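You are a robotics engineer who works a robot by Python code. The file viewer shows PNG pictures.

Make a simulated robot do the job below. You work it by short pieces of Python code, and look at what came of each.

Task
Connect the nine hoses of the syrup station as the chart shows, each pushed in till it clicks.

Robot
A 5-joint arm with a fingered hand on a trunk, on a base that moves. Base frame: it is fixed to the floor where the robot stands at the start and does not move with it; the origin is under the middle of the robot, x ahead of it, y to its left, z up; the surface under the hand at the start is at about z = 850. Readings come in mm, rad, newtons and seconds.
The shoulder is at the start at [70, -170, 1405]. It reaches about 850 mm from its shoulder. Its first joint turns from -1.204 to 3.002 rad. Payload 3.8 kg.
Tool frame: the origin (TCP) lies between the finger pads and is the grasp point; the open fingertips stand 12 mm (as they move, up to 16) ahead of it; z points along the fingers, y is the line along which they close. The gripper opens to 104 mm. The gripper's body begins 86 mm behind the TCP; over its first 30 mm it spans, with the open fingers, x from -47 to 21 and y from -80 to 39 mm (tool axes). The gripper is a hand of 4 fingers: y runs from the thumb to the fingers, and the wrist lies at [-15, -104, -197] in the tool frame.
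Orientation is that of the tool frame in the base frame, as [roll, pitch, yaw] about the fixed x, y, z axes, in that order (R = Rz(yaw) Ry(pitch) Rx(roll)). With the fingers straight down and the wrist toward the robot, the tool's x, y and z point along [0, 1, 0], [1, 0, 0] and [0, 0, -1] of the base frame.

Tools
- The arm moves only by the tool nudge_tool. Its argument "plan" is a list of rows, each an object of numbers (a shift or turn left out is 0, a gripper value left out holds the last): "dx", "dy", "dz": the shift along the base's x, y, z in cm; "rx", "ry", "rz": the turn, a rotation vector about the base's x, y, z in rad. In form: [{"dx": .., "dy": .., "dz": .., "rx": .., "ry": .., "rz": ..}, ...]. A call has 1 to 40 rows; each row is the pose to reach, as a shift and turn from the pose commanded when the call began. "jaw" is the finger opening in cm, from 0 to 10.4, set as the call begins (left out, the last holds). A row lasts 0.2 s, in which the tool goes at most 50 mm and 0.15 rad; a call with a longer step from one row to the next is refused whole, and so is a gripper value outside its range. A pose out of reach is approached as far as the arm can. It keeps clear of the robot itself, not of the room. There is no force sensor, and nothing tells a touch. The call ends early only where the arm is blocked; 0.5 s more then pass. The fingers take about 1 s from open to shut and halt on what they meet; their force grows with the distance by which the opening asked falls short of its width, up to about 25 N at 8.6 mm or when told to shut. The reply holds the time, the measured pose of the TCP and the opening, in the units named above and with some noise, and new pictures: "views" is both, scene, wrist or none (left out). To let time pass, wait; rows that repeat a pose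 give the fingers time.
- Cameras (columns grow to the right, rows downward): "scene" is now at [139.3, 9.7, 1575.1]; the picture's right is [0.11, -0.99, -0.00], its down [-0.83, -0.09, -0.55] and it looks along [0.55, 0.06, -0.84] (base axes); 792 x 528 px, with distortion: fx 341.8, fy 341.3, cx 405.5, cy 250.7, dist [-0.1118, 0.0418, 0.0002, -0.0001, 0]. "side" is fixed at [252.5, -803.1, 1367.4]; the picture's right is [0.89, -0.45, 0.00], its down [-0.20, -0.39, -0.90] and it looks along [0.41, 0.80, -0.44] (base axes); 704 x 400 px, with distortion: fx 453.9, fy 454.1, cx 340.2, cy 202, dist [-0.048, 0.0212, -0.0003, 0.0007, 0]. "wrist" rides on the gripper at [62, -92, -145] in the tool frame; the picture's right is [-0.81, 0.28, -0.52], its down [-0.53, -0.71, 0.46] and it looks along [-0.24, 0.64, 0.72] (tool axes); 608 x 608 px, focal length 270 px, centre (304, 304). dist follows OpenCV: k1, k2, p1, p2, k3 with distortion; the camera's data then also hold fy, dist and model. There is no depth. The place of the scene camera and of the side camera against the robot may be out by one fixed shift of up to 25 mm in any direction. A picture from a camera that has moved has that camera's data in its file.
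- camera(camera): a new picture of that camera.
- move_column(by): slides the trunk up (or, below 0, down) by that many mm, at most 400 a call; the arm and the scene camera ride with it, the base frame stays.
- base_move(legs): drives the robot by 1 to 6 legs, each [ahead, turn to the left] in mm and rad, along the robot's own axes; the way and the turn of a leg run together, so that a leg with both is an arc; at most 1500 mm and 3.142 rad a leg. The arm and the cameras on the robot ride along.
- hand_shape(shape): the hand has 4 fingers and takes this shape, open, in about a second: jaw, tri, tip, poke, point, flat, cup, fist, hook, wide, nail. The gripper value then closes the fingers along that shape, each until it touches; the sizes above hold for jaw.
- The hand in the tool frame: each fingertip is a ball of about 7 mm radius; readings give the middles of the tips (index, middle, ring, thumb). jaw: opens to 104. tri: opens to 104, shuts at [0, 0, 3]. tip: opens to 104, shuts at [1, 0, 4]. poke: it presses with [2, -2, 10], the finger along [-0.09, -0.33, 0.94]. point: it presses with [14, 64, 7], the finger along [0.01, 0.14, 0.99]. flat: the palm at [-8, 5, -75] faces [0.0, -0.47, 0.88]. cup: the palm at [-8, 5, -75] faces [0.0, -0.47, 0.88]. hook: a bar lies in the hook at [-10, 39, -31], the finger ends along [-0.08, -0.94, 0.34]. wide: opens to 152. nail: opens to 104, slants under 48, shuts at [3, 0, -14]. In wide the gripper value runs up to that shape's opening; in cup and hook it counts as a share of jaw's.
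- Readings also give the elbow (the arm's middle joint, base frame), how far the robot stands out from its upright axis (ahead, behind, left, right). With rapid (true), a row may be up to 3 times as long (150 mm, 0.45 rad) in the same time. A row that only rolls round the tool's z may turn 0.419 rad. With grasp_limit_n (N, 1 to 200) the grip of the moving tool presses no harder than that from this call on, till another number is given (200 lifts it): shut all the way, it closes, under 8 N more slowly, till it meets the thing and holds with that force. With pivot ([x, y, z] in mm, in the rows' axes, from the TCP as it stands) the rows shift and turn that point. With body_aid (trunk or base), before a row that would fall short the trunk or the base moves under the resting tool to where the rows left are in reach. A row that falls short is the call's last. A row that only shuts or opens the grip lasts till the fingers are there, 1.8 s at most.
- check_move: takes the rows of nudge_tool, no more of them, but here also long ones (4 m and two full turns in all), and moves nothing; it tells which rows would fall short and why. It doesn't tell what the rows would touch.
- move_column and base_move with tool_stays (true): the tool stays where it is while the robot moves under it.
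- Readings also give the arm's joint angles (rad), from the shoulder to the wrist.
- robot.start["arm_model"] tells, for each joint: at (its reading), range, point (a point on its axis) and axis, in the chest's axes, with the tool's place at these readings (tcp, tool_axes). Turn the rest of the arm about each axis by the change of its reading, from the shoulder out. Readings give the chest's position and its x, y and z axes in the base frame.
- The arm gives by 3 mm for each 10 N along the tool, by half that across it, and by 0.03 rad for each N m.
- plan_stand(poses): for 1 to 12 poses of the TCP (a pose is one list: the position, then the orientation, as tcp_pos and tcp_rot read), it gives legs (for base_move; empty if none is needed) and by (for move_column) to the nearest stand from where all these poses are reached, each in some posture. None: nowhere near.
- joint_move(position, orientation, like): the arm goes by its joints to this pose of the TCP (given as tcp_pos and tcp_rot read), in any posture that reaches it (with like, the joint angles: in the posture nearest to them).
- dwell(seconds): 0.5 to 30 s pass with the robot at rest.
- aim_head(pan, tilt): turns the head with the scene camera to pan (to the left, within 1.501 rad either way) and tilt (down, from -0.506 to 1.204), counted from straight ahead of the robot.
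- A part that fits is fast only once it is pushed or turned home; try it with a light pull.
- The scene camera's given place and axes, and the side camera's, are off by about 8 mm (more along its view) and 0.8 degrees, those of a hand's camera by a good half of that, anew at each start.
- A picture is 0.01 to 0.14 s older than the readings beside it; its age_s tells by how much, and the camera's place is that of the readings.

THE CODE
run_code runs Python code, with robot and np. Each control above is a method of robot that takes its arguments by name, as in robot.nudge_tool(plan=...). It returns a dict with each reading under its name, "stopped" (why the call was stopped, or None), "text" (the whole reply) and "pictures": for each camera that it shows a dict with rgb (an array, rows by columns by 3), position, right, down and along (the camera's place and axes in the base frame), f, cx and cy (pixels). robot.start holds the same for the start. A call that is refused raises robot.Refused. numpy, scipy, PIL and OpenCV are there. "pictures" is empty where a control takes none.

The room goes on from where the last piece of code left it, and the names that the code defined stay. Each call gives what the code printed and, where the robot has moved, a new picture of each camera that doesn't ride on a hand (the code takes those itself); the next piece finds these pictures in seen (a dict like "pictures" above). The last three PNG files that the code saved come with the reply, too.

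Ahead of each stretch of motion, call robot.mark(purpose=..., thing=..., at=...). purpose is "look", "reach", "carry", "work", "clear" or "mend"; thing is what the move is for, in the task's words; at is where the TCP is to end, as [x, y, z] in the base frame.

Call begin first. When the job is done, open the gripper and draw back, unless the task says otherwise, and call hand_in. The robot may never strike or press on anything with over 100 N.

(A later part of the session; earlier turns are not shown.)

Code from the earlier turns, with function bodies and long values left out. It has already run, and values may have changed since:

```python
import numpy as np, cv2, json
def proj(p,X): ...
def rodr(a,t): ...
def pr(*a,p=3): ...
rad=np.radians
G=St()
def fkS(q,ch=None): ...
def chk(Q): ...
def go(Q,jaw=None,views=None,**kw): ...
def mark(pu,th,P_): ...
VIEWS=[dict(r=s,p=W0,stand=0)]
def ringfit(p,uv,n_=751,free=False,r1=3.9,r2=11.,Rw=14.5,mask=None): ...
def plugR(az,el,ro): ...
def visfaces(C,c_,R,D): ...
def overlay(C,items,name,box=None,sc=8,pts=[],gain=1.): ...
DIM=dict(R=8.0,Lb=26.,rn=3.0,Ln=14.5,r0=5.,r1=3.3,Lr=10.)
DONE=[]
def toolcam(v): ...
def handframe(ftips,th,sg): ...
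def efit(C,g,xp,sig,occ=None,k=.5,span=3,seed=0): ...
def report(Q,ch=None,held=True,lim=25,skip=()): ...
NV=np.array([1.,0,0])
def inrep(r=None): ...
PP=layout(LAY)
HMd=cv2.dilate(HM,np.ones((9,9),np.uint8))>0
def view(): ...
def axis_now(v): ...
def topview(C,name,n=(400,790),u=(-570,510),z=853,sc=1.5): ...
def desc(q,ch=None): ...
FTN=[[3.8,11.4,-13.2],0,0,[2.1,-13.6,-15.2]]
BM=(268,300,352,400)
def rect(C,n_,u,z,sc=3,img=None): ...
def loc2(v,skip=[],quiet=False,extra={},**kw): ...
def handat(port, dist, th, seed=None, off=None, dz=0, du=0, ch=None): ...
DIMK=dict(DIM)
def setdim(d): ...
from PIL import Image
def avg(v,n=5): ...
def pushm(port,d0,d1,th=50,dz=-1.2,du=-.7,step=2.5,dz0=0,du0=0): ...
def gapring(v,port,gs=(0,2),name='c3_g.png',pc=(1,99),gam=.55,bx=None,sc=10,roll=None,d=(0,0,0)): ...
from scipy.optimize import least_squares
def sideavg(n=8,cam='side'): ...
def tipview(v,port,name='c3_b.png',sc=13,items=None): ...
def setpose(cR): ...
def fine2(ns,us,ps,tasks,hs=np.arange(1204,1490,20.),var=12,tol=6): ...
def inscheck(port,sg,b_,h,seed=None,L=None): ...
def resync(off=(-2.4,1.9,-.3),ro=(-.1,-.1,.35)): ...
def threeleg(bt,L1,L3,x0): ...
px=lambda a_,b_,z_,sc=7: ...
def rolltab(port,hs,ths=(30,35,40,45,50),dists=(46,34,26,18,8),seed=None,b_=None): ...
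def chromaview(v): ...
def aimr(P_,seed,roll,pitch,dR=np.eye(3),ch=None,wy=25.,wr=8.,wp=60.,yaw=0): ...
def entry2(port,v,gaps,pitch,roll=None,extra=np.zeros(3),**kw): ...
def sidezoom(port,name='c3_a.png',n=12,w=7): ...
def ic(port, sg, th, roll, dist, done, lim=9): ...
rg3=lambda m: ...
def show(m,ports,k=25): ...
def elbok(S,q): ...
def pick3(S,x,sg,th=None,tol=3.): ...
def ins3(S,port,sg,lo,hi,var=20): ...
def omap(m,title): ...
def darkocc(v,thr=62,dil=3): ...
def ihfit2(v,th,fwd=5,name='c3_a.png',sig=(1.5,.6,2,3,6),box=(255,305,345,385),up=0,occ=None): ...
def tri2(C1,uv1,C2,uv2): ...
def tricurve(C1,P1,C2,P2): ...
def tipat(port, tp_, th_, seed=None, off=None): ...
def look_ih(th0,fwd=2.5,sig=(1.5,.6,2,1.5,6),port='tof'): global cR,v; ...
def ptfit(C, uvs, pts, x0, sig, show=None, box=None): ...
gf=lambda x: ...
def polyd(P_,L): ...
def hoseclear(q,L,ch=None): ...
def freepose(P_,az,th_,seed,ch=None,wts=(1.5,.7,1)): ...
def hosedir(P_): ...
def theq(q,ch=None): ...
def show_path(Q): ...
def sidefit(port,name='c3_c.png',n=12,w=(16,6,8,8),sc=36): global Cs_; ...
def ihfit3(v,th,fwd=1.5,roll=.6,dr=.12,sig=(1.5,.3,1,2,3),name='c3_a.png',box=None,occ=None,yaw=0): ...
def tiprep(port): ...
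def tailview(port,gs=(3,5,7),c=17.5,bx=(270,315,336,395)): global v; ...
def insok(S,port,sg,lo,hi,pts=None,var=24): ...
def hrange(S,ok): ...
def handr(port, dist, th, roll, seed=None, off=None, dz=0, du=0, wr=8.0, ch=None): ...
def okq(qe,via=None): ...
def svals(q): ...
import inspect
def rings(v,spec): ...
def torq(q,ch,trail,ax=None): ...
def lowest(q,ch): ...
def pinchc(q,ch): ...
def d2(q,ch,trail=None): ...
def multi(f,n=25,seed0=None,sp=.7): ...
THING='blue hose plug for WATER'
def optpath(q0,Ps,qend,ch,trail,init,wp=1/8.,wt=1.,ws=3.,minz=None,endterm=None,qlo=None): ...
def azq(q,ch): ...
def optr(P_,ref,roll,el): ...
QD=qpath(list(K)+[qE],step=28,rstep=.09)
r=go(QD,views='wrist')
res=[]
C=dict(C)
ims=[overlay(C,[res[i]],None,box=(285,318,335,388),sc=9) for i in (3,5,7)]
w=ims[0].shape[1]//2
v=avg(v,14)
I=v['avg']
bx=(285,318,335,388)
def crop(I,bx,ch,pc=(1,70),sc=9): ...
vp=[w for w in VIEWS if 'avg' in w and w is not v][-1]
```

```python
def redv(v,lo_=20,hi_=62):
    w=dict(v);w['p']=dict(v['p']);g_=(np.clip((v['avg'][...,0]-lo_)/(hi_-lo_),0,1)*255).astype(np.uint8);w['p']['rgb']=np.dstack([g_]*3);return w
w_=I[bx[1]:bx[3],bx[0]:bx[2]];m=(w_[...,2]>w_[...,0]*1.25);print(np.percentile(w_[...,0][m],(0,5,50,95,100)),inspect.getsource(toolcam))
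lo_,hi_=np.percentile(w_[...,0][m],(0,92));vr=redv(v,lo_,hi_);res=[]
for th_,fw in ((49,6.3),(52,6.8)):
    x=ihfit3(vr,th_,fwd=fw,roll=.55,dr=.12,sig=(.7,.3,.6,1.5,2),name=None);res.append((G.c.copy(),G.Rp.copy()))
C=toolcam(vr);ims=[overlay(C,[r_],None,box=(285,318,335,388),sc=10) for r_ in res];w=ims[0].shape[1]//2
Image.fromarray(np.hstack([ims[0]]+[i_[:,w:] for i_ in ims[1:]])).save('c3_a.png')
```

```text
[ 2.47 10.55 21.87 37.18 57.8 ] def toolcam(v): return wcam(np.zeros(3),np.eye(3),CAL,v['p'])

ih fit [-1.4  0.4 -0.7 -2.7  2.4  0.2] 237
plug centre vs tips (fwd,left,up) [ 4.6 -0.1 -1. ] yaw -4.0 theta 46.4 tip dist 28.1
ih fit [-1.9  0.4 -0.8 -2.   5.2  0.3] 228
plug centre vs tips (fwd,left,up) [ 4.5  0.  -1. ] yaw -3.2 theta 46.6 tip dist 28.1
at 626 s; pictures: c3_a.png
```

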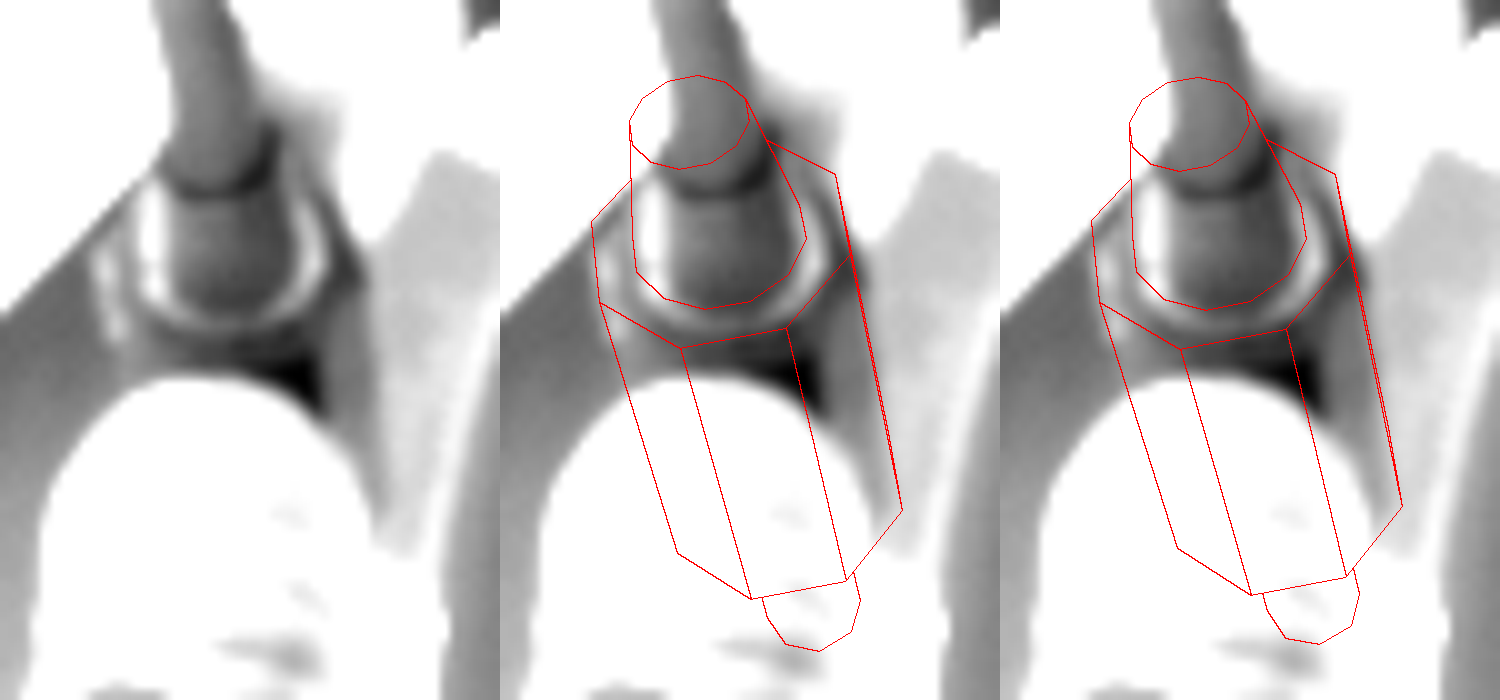

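```python
def manfit(v,pts,org,sc,th,fwd,roll,sig=(1,.4,.6,2,4,.15)):
    C=toolcam(v);ft=np.array(v['r']['fingertips']);f2=[ft[0]*.5+np.array(FTN[0])*.5,0,0,ft[3]*.5+np.array(FTN[3])*.5];m_,F=handframe(f2,rad(th),G.sg)
    def g(x):
        R=F@plugR(rad(x[3]),rad(x[4]),0);return m_+R@np.array([fwd+x[0],-.3*(G.sg<0)+x[1],x[2]]),R@rodr(NV,roll+x[5])
    t=np.linspace(0,2*np.pi,73);P={k:np.array(p_,float)/sc-.5+org for k,p_ in pts.items()}
    def sd(p_,poly):
        poly=np.ascontiguousarray(poly,np.float32);return np.array([cv2.pointPolygonTest(poly*50,(float(a_[0]*50),float(a_[1]*50)),True)/50 for a_ in p_])
    def f(x):
        c_,R=g(x);o=[]
        circ=lambda s,r_:proj(C,c_+np.c_[0*t+s,r_*np.cos(t),r_*np.sin(t)]@R.T)
        if 'tail' in P: o+=list(sd(P['tail'],circ(-22.75,DIM['r1'])))
        if 'base' in P: o+=list(sd(P['base'],circ(-12.75,DIM['r0'])))
        if 'sil' in P:
            U=np.vstack([u_ for t_,u_ in visfaces(C,c_,R,DIM) if t_[0]=='b']);o+=list(sd(P['sil'],cv2.convexHull(U.astype(np.float32))[:,0]))
        return np.r_[np.array(o)/.35,x/np.array(sig)]
    so=least_squares(f,np.zeros(6),diff_step=None,x_scale=sig,method='trf',jac=lambda x:np.array([(f(x+d)-f(x-d))/(2*d.sum()) for d in np.diag(np.array(sig)*.05)]).T);setpose(g(so.x))
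    pr('man fit',so.x,'res',(so.fun[:-6]*.35).round(1),'sd',np.sqrt(np.diag(np.linalg.inv(so.jac.T@so.jac))),p=1);inrep(v['r'])
pts=dict(tail=[(160,168),(180,193),(215,201),(250,193),(275,168),(279,135)],base=[(135,235),(142,285),(170,320),(220,334),(275,322),(315,292),(330,255),(318,212)],sil=[(367,285),(378,370),(392,500),(88,250),(98,310),(110,355)])
manfit(v,pts,np.array([285,318]),10,50,6.3,.5)
overlay(toolcam(vr),[(G.c,G.Rp)],'c3_a.png',box=(285,318,335,388),sc=10);tiprep('W')
```

```text
man fit [-2.6 -1.  -0.3  1.9 -1.6 -0. ] res [ 0.5  0.2  0.2 -0.1 -0.3 -0.4 -1.1 -0.4 -0.4 -0.1 -0.1 -0.6 -1.  -1.  -0.  -0.4 -0.6 -1.3 -1.1 -0.8] sd [0.6 0.3 0.1 0.9 0.4 0. ]
plug centre vs tips (fwd,left,up) [ 3.4 -1.1 -0.6] yaw 0.6 theta 51.8 tip dist 28.1
tip-port [-17.1  -0.7   0.8] yaw,el [ 1.1 -4.9]
at 626 s; pictures: c3_a.png
```

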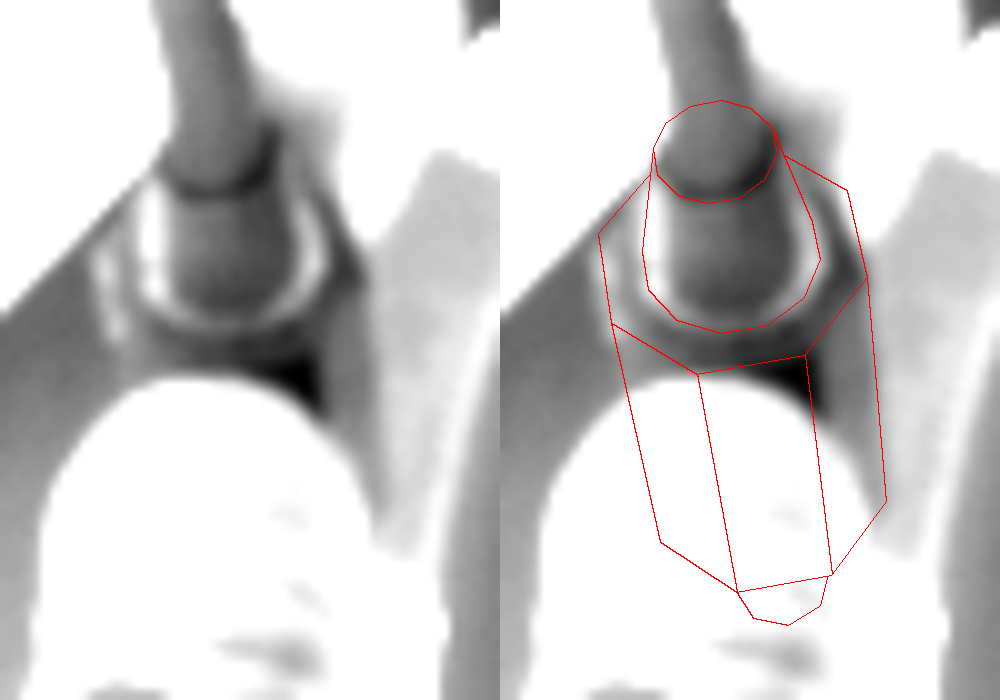

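```python
for infl in (.25,.45):
    DIM.update(R=7.7+infl,r0=5.0+infl,r1=3.3+infl*.2);manfit(v,pts,np.array([285,318]),10,50,6.2,.5,sig=(.6,.3,.6,1.5,4,.15));tiprep('W')
setdim(DIMK)
Cs_=sideavg(10);Tp,TR=v['T'];uv=proj(Cs_,[PP['W']])[0].round().astype(int);bx=(uv[0]-34,uv[1]-16,uv[0]+12,uv[1]+22)
overlay(Cs_,[(Tp+TR@G.c,TR@G.Rp)],'c3_a.png',box=bx,sc=18,gain=1.5)
tipview(v,'W',name='c3_b.png')
```

```text
man fit [-1.1 -0.2 -0.5  1.1 -1.6 -0. ] res [ 0.4  0.1 -0.  -0.2 -0.3 -0.3 -0.8 -0.1 -0.2  0.   0.1 -0.3 -0.6 -0.7  0.2 -0.2 -0.5 -1.1 -0.8 -0.5] sd [0.4 0.2 0.1 0.8 0.4 0. ]
plug centre vs tips (fwd,left,up) [ 4.8 -0.3 -0.8] yaw -0.1 theta 51.7 tip dist 28.1
tip-port [-15.8  -0.5   0.2] yaw,el [ 0.4 -4.5]
man fit [-0.9  0.1 -0.6  1.2 -1.7  0. ] res [ 0.4 -0.  -0.1 -0.3 -0.2 -0.2 -0.4  0.2  0.   0.2  0.2 -0.1 -0.3 -0.2  0.4 -0.  -0.4 -0.9 -0.4 -0.1] sd [0.4 0.2 0.1 0.8 0.5 0. ]
plug centre vs tips (fwd,left,up) [ 5.  -0.  -0.9] yaw -0.1 theta 51.9 tip dist 28.1
tip-port [-15.6  -0.3  -0.1] yaw,el [ 0.4 -4.7]
at 626 s; pictures: c3_a.png, c3_b.png
```

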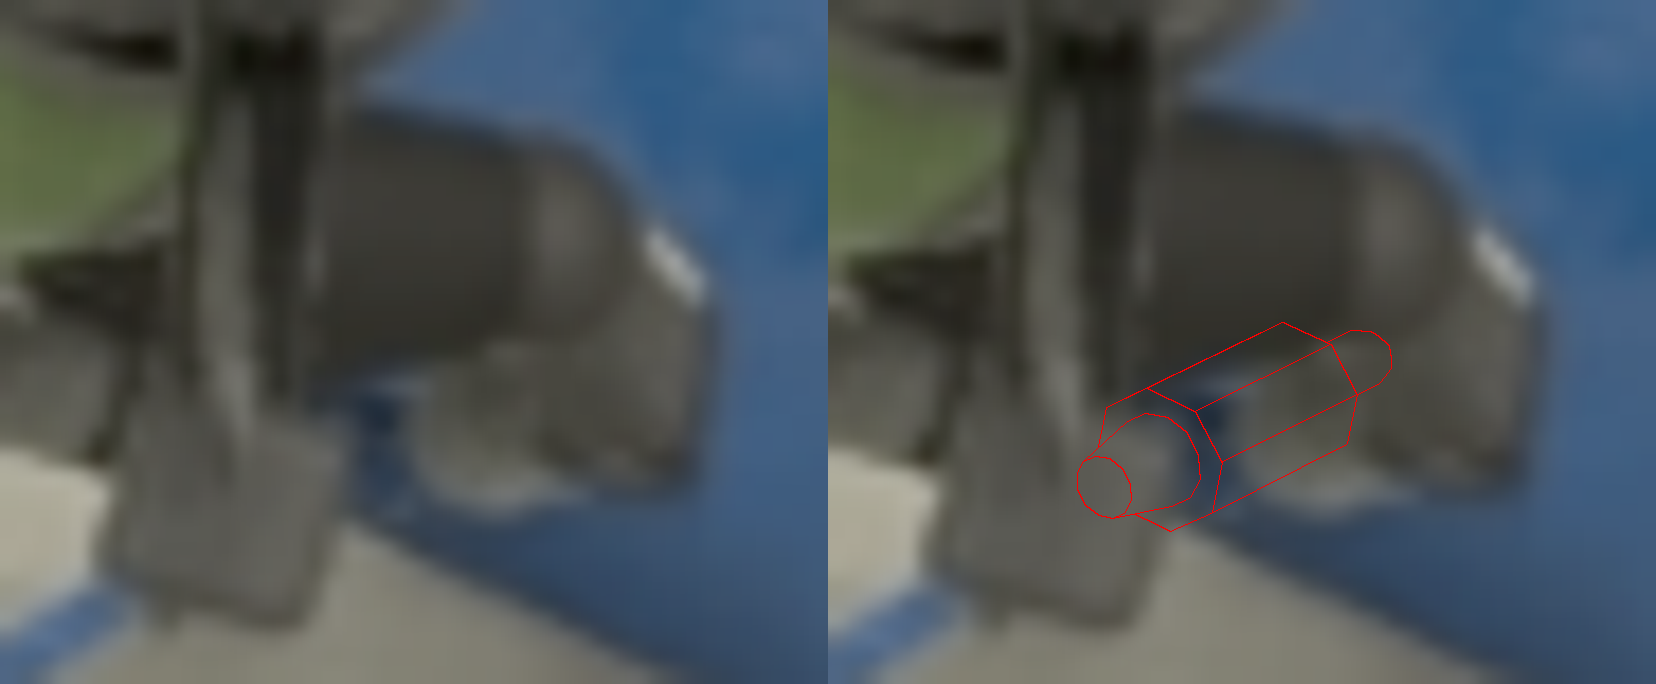

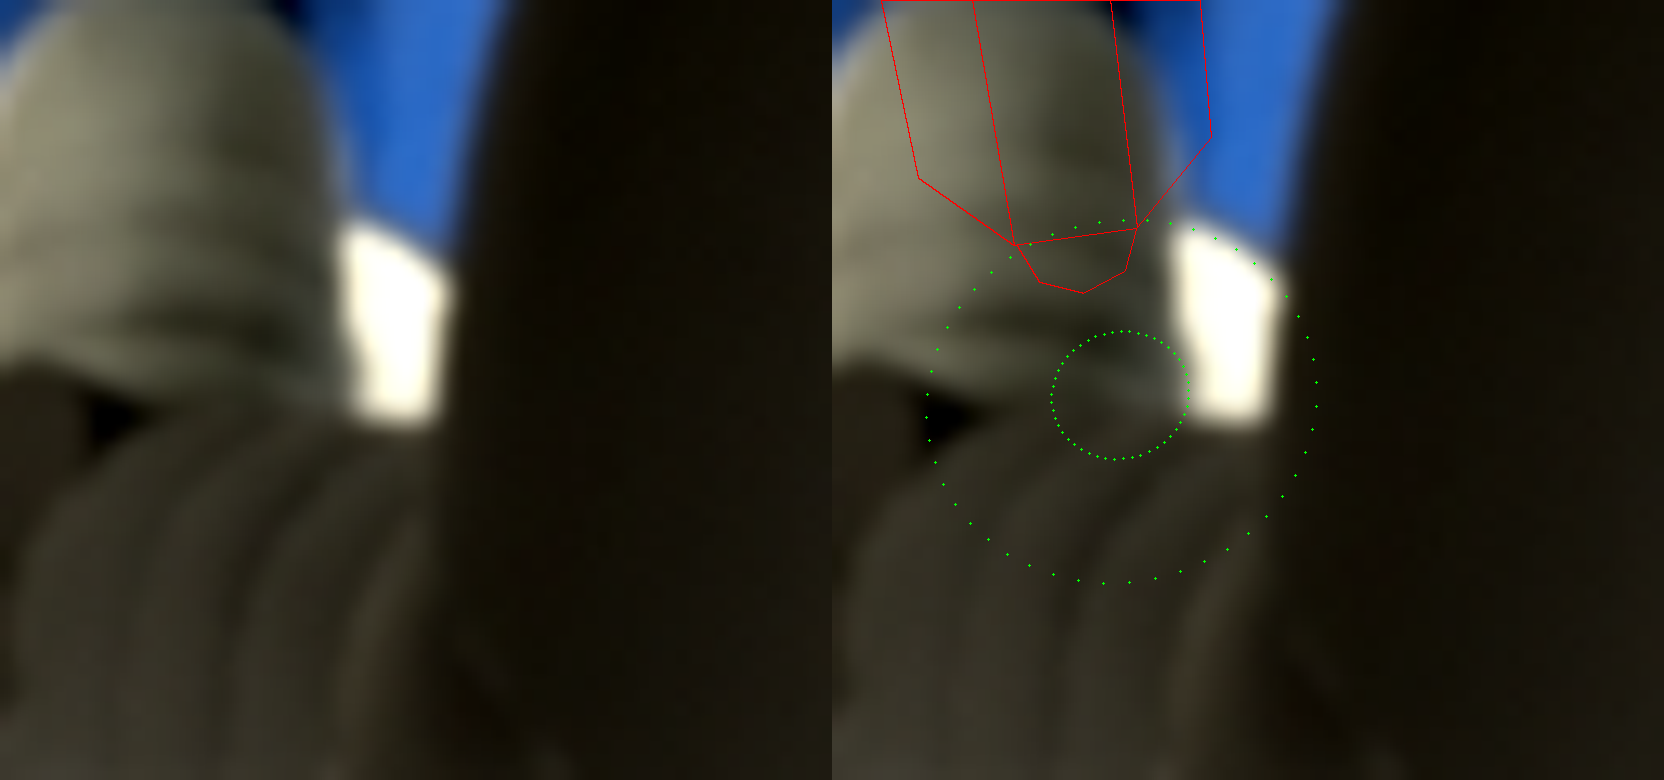

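```python
cands=[]
for i,w in enumerate(VIEWS):
    if 'C' not in w: continue
    C=w['C'];d=PP['W']-C['position'];uv=proj(C,[PP['W'],PP['W']+[0,0,80]])
    if d@C['along']>50 and uv.min()>10 and uv.max()<598 and not HMd[uv[:,1].astype(int),uv[:,0].astype(int)].any(): cands.append((round(np.linalg.norm(d)),round(d[0]/np.linalg.norm(d),2),i))
cands.sort();print(cands[:8],PP['W'])
ims=[rect(w['C'],748.8,(-515,-399),(845,1005),sc=4)[0] for w in [v]+[VIEWS[c[2]] for c in cands[:3]]]
ims=[np.ascontiguousarray(i_).astype(np.uint8) for i_ in ims]
for im in ims:
    cv2.circle(im,(int((-399-PP['W'][1])*4),int((1005-PP['W'][2])*4)),int(10.6*4),(255,0,0),1)
Image.fromarray(np.hstack(ims)).save('c3_a.png')
```

```text
[(418, np.float64(0.72), 242), (513, np.float64(0.16), 170), (524, np.float64(0.62), 119), (528, np.float64(0.44), 213), (530, np.float64(0.44), 214), (566, np.float64(0.12), 194), (566, np.float64(0.4), 200), (584, np.float64(0.39), 201)] [ 749.09 -457.02  895.28]
at 626 s; pictures: c3_a.png
```

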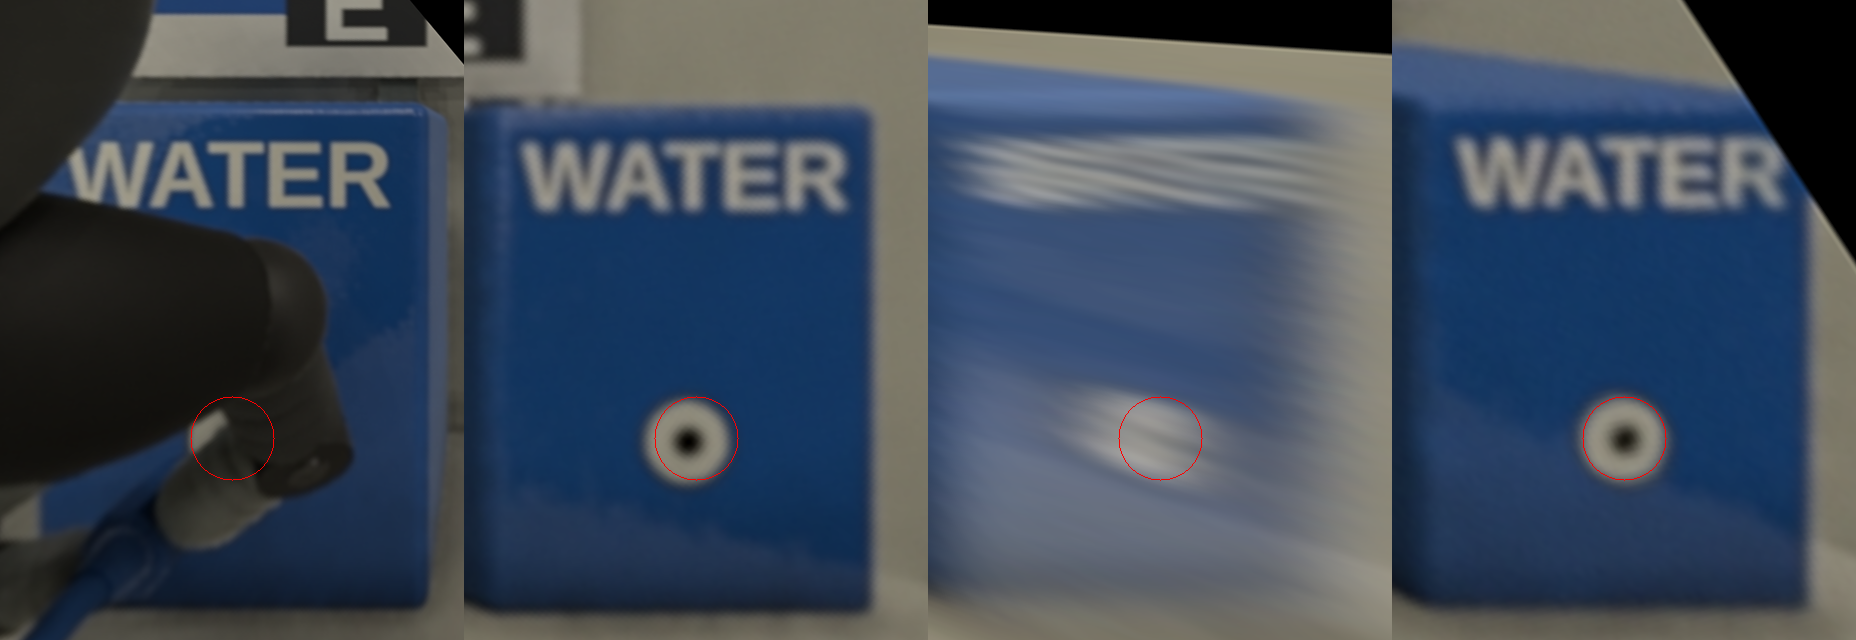

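```python
def face(C,sc=4): return rect(C,748.8,(-515,-399),(845,1005),sc=sc)[0].astype(np.float32)[...,0]
def ringc(C):
    uv,xx,e=ringfit(C,proj(C,PP['W'])[0],749.,r1=3.75,r2=10.4,Rw=14);return xx[:2],e
def lettershift(A,B):   # where B's letters lie in A, in (u,z)
    T_=cv2.GaussianBlur(B,(0,0),1)[128:224,140:398];A_=cv2.GaussianBlur(A,(0,0),3.5)[128-20:224+20,140-20:398+20]
    cc=cv2.matchTemplate(A_,T_,cv2.TM_CCOEFF_NORMED);j,i=np.unravel_index(cc.argmax(),cc.shape);sub=lambda a,b_,c:.5*(a-c)/(a-2*b_+c)
    return -np.array([i-20+sub(*cc[j,i-1:i+2]),j-20+sub(*cc[j-1:j+2,i])])/4,cc.max()
WREF=[]
for i in (242,119):
    C=VIEWS[i]['C'];rc,e=ringc(C);WREF.append((face(C),rc));s,c=lettershift(face(v['C']),face(C));print(i,rc,round(e,1),s,c,'-> W in this view',rc+s,rc+s-PP['W'][1:])
```

```text
242 [-454.92  894.67] 4.6 [-1.85  0.44] 0.9748271 -> W in this view [-456.77  895.11] [ 0.26 -0.17]
119 [-456.99  895.04] 4.7 [ 0.31 -0.51] 0.9471976 -> W in this view [-456.67  894.53] [ 0.35 -0.76]
at 626 s; pictures: none, as the robot has not moved
```

```python
DIM.update(R=8.05,r0=5.35,r1=3.37);manfit(v,pts,np.array([285,318]),10,50,6.2,.5,sig=(.5,.3,.5,1.5,4,.15));setdim(DIMK);tiprep('W');vW0=v;IH0=(G.c.copy(),G.Rp.copy())
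Q=entry2('W',v,[11,6.5,3.2],-3.,roll=20,wr=8,extra=np.array([0,.3,-.5]));print(chk(Q));report(Q)
mark('work',THING,fkS(Q[-1])[0]);r=go(Q,views='wrist');v=avg(loc2(view()),12);tiprep('W')
print([ (rc+lettershift(face(v['C']),F_)[0]-PP['W'][1:]).round(2) for F_,rc in WREF])
bx=(285,318,335,388);ims=[overlay(toolcam(redv(w,lo_,hi_)),[IH0],None,box=bx,sc=9) for w in (vW0,v)];Image.fromarray(np.hstack(ims)).save('c3_a.png');tipview(v,'W',name='c3_b.png')
```

```text
man fit [-0.8  0.  -0.6  1.  -1.6  0. ] res [ 0.4  0.  -0.1 -0.2 -0.3 -0.3 -0.6  0.1 -0.1  0.1  0.2 -0.2 -0.5 -0.5  0.3 -0.1 -0.5 -1.  -0.6 -0.3] sd [0.4 0.2 0.1 0.8 0.4 0. ]
plug centre vs tips (fwd,left,up) [ 5.  -0.1 -0.9] yaw -0.2 theta 51.7 tip dist 28.1
tip-port [-15.5  -0.4   0.1] yaw,el [ 0.3 -4.5]
11 [-0.77  1.34  1.61 -0.31  0.16] yaw,pitch [-0.  -3.8] roll 21.5
6.5 [-0.74  1.32  1.6  -0.3   0.13] yaw,pitch [-0. -3.] roll 20.9
3.2 [-0.73  1.31  1.58 -0.28  0.13] yaw,pitch [-0. -3.] roll 20.0
every row is in reach
clear water/ntip:-1@2 water/plug:20@2 water/rpip:21@2 water/rdip:23@2 | margin 0.38
t 627.4 stop None pinch [ 711.5 -458.5  897.4] err [-3.8 -1.3  2.3] [-0.48  0.39 -0.15] gap 11.4 dq [-0.011  0.003  0.011 -0.013  0.004] base [  24.6 -389.3] 53.54 1335.0
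marks A m2 maxres 0.29 d [ 0.4  0.1  0.  -0.9 -0.4 -2.5] pinch [ 711.7 -456.7  896.7] off [-3.6  0.5  1.8]
tip-port [-3.7 -0.2 -0.5] yaw,el [-0.2 -3.1]
[array([0.08, 0.02]), array([ 0.18, -0.52])]
at 627 s; pictures: scene, side, c3_a.png, c3_b.png
```

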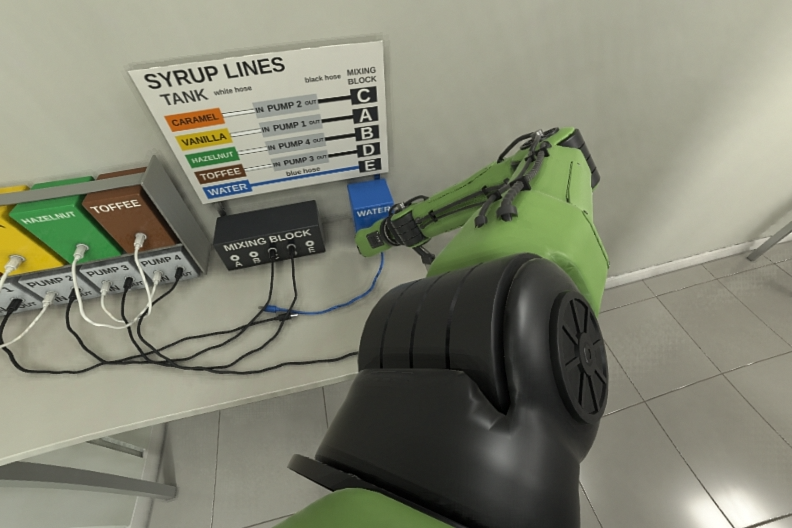

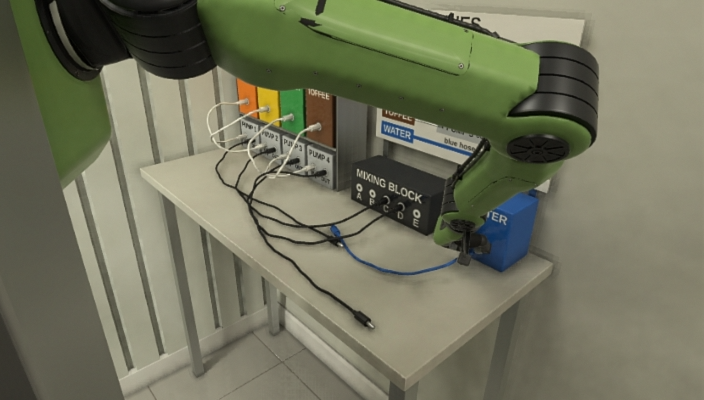

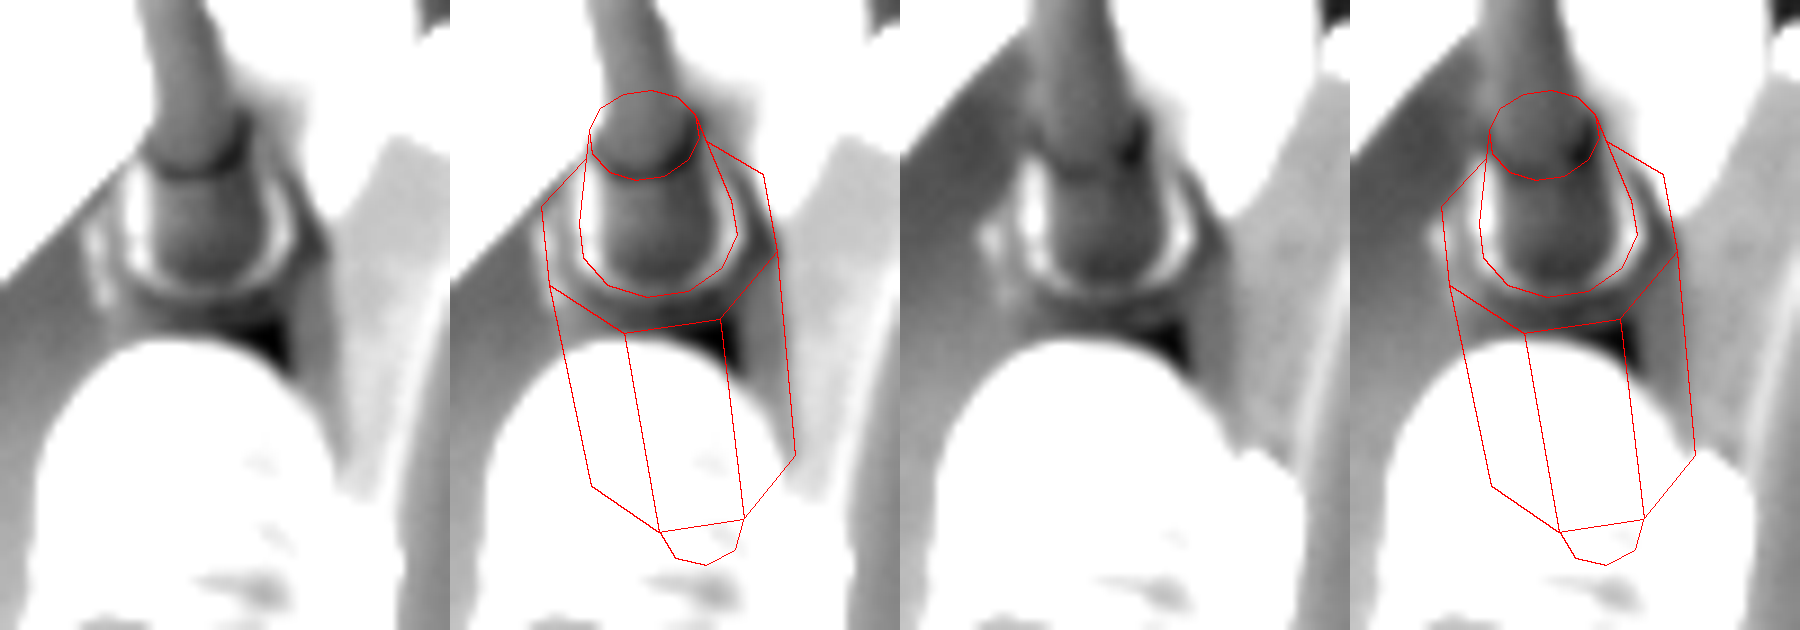

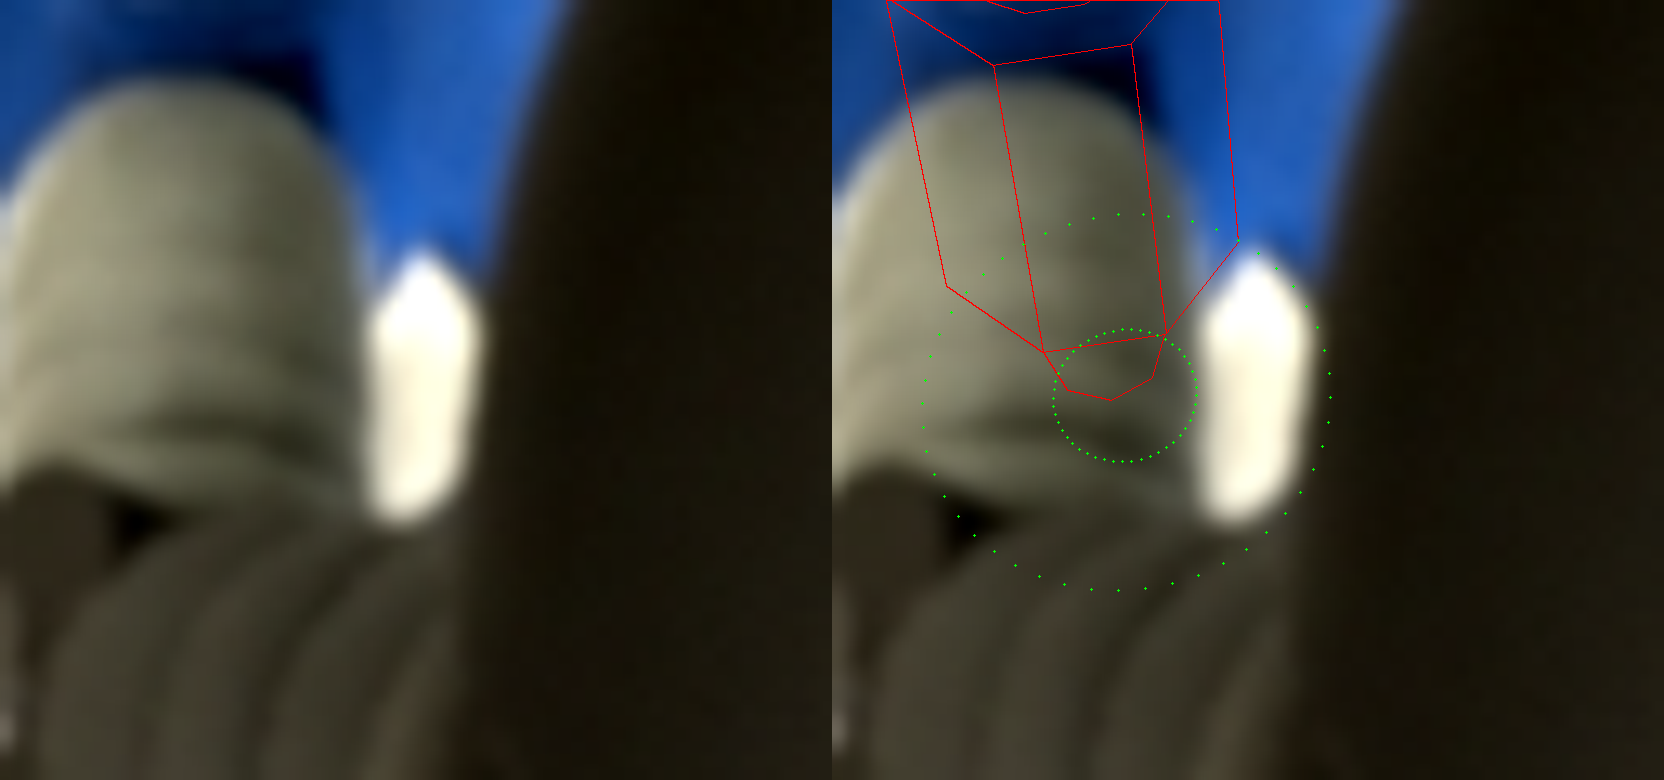

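```python
p_,R=fkS(G.q);t0=p_+R@G.tip;pit=np.degrees(np.arcsin(axis_now(v)[2]));Q=[];q=G.q
for d_ in (1.6,3.2,5,7,9):
    q=aimr(t0+[d_,.1,-.35],q,19,pit,dR=v['dR'],wr=8,yaw=0);Q.append(q)
print(chk(Q),desc(q))
mark('work',THING,fkS(Q[-1])[0]);r=go(Q,views='wrist');v=avg(loc2(view()),8);tiprep('W')
ims=[overlay(toolcam(redv(w,lo_,hi_)),[IH0],None,box=bx,sc=9) for w in (vW0,v)];Image.fromarray(np.hstack(ims)).save('c3_a.png');print(np.array(r['fingertips']).round(1))
```

```text
every row is in reach q [-0.7   1.29  1.53 -0.21  0.12] pinch [ 724. -457.  895.] az 0 el -2 roll 17 cam [ 579. -538.  965.] wrist [ 598. -515. 1052.] elbow [ 442. -659. 1244.]
t 628.9 stop None pinch [ 720.1 -457.9  896.3] err [-4.2 -0.6  1.6] [-0.65  0.37  0.  ] gap 11.2 dq [-0.012  0.     0.014 -0.015 -0.002] base [  24.6 -389.3] 53.54 1335.0
marks A m2 maxres 0.24 d [ 0.2  0.1  0.1 -1.  -0.4 -1.7] pinch [ 719.2 -455.9  896.2] off [-5.   1.5  1.6]
tip-port [ 3.9  0.9 -1. ] yaw,el [ 0.2 -3. ]
[[  3.4  12.6 -13.4]
 [ -9.1  -3.1 -59. ]
 [-24.6  -4.6 -65.4]
 [  1.9 -13.6 -15.4]]
at 629 s; pictures: scene, side, c3_a.png
```

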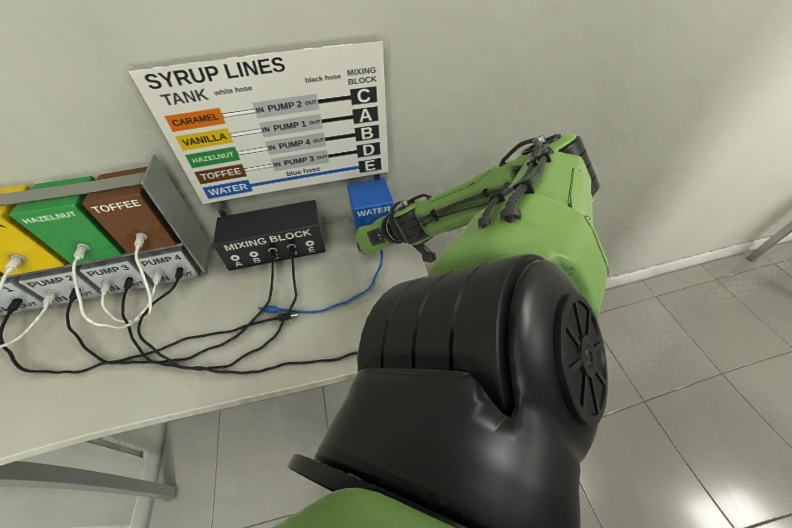

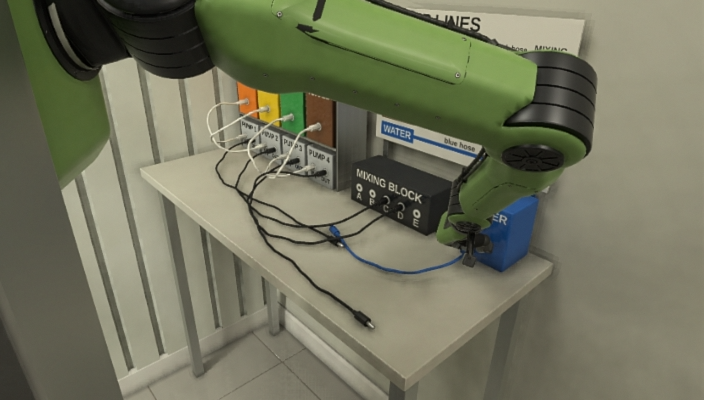

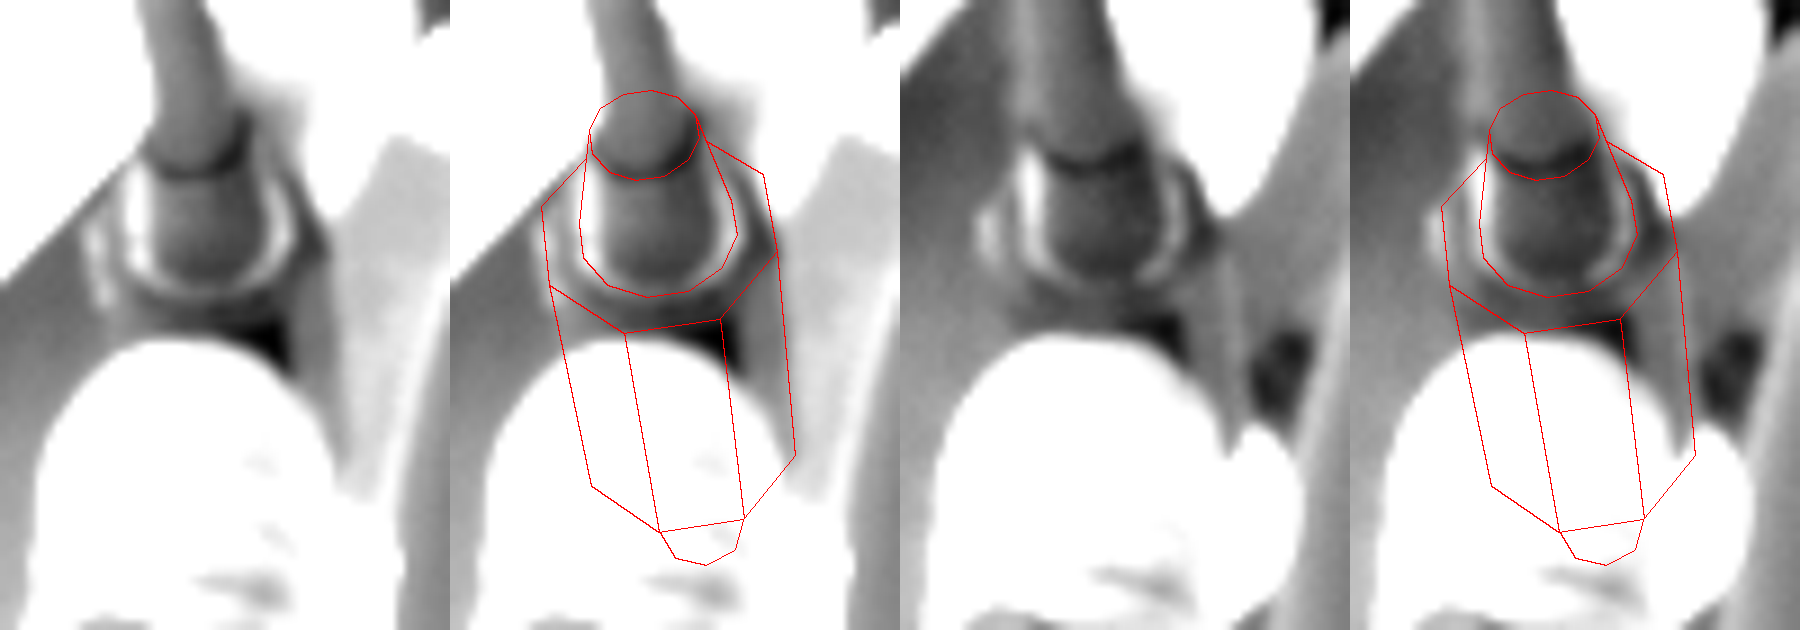

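```python
OFFp=np.array([-3.5,.4,1.6]);Q=[];q=G.q
for d_,t_,dz in ((25.5,50.5,.5),(22.4,51,.2),(19.3,51.5,.1)):
    q=handat('W',d_,t_,q,dz=dz);Q.append(q);print(desc(q))
print(chk(Q));report(Q,held=False)
mark('work',THING,fkS(Q[-1])[0])
r=go(Q,grasp_limit_n=12)
Q=[G.q]+pushm('W',19.3,5.5,52,dz=0,du=-2.4,dz0=.1,du0=-.6);print(chk(Q),desc(Q[-1]))
r=go(Q,grasp_limit_n=24,views='wrist');v=avg(loc2(view()),8);vr=redv(v,lo_,hi_+25);vr['C']=dict(v['C']);vr['C']['rgb']=vr['p']['rgb'];vr.pop('avg');gapring(vr,'W',(0,2,4),'c3_a.png',roll=0,sc=7,gam=1,pc=(0,100))
print([ (rc+lettershift(face(v['C']),F_)[0]-PP['W'][1:]).round(2) for F_,rc in WREF]);print(np.array(r['fingertips']).round(1))
```

```text
q [-0.69  1.28  1.51 -0.18  0.08] pinch [ 727. -458.  894.] az 1 el -1 roll 17 cam [ 583. -542.  963.] wrist [ 600. -518. 1051.] elbow [ 440. -659. 1240.]
q [-0.68  1.26  1.5  -0.17  0.07] pinch [ 730. -458.  894.] az 1 el -1 roll 17 cam [ 586. -543.  961.] wrist [ 602. -519. 1049.] elbow [ 438. -659. 1236.]
q [-0.66  1.25  1.48 -0.15  0.05] pinch [ 733. -458.  894.] az 2 el -1 roll 16 cam [ 589. -544.  959.] wrist [ 604. -521. 1047.] elbow [ 436. -659. 1233.]
every row is in reach
clear water/rpip:5@2 water/rdip:7@2 water/ttip:8@2 water/tip2:8@2 water/itip:9@2 water/idip:13@2 water/mpip:14@2 water/mdip:14@2 water/imid:23@2 | margin 0.46
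t 629.8 stop None pinch [ 726.4 -457.4  895.1] err [-6.8  0.2  1.2] [-0.43  0.44  0.04] gap 11.3 dq [-0.013 -0.003  0.017 -0.017 -0.001] base [  24.6 -389.3] 53.54 1335.0
every row is in reach q [-0.61  1.21  1.39 -0.04  0.04] pinch [ 747. -460.  894.] az 2 el 0 roll 13 cam [ 602. -551.  952.] wrist [ 617. -534. 1041.] elbow [ 432. -658. 1221.]
t 631.7 stop None pinch [ 736.6 -457.   896.2] err [-10.5   2.9   2.4] [-0.45  0.4  -0.01] gap 12.2 dq [-0.013 -0.004  0.027 -0.025  0.001] base [  24.6 -389.3] 53.54 1335.0
marks A m2 lD maxres 0.24 d [ 0.   0.3 -0.  -1.6 -0.3 -1.8] pinch [ 735.7 -455.6  896.1] off [-11.2   4.4   2.4]
[array([0.33, 0.13]), array([ 0.44, -0.39])]
[[  4.4  11.5 -14.3]
 [ -9.1  -3.1 -59. ]
 [-24.6  -4.6 -65.4]
 [  4.5 -13.6 -16. ]]
at 632 s; pictures: scene, side, c3_a.png
```

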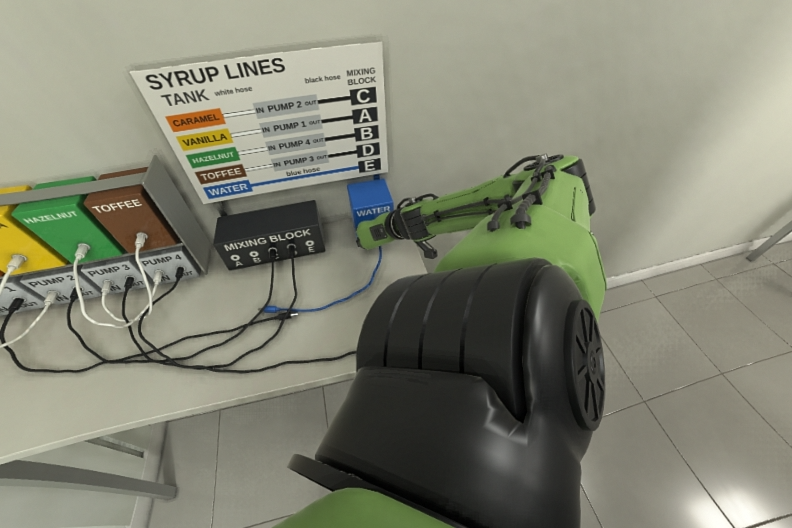

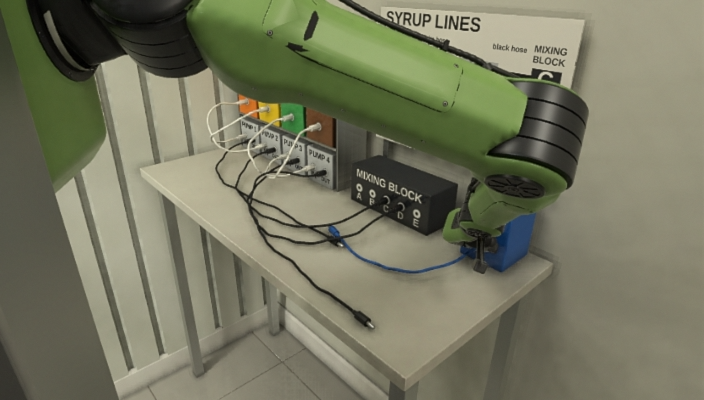

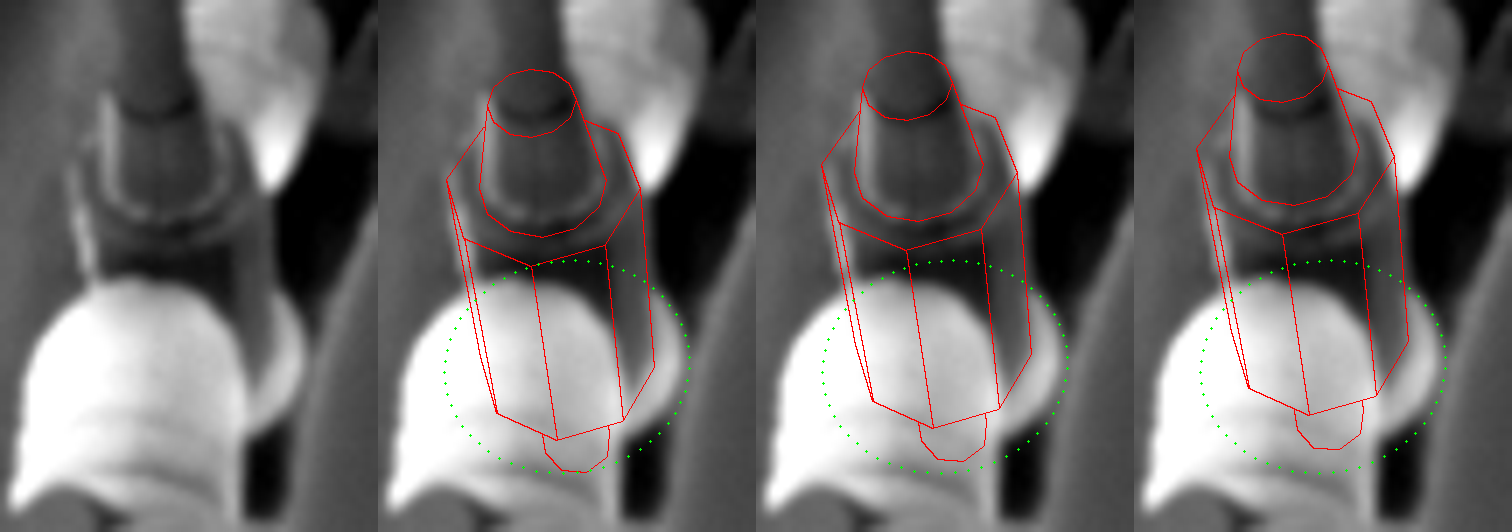

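```python
Q=pushm('W',5.5,22,51.5,dz0=0,dz=0,du0=-2.4,du=.6,step=5.2);print(chk(Q))
mark('work',THING,fkS(Q[-1])[0])
r=go(Q,grasp_limit_n=18,views='wrist');v=avg(loc2(view()),8)
def gapred(v,port,name='c3_a.png',bx=None):
    vr=redv(v,2,60);vr['C']=dict(v['C']);vr['C']['rgb']=vr['p']['rgb'];vr.pop('avg');gapring(vr,port,(0,2,4),name,roll=0,sc=7,gam=1,pc=(0,100),bx=bx)
gapred(v,'W');print(np.array(r['fingertips']).round(1))
Cs_=sideavg(6,'scene');Cd_=sideavg(6)
Image.fromarray(np.vstack([topview(C_,None,n=(430,770),u=(-520,20),sc=3,z=857) for C_ in (Cs_,Cd_)])).save('c3_b.png')
```

```text
every row is in reach
t 633.0 stop None pinch [ 731.5 -457.1  895.1] err [ 0.9 -0.3  1.2] [-0.56  0.49 -0.48] gap 9.0 dq [-0.013  0.009  0.007 -0.015  0.014] base [  24.6 -389.3] 53.54 1335.0
marks A m2 lD maxres 0.27 d [ 0.2  0.2  0.4 -0.9 -0.3 -2.1] pinch [ 730.7 -456.3  895.6] off [0.2 0.7 1.8]
[[  3.3  12.3 -12.1]
 [ -9.1  -3.1 -59. ]
 [-24.6  -4.6 -65.4]
 [  2.5 -14.4 -15.1]]
at 633 s; pictures: scene, side, c3_a.png
```

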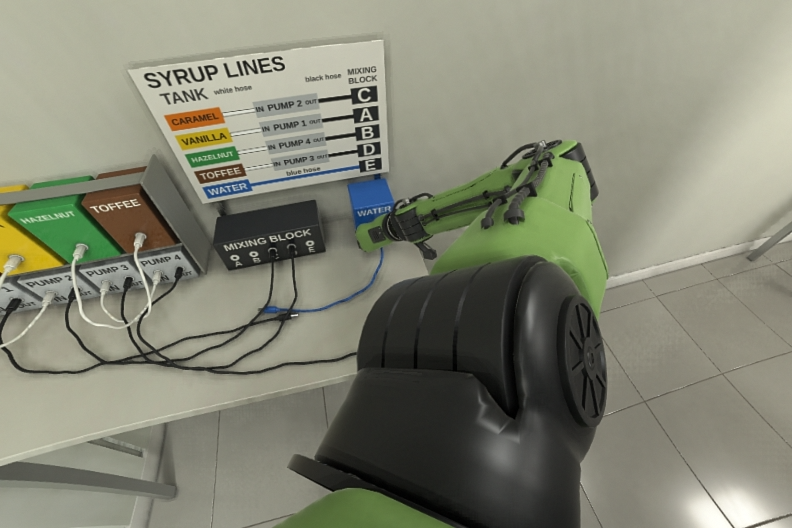

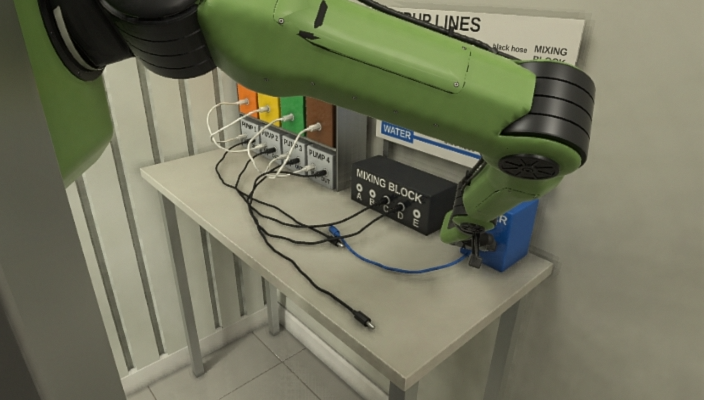

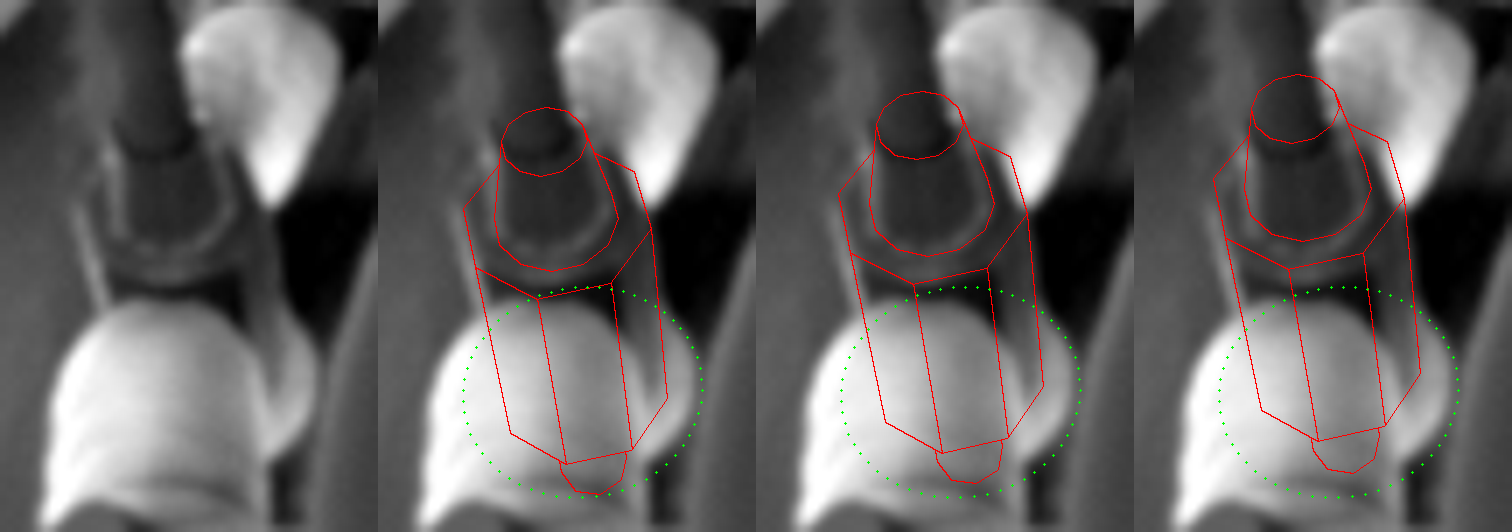

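```python
DONE.append('W')
Image.fromarray(np.vstack([topview(C_,None,n=(480,760),u=(-500,-60),sc=3,z=857) for C_ in (Cs_,Cd_)])).save('c3_b.png')
Image.fromarray(v['C']['rgb'][0:260,230:560]).resize((1320,1040),Image.BICUBIC).save('c3_c.png')
```

```text
at 633 s; pictures: c3_b.png, c3_c.png
```

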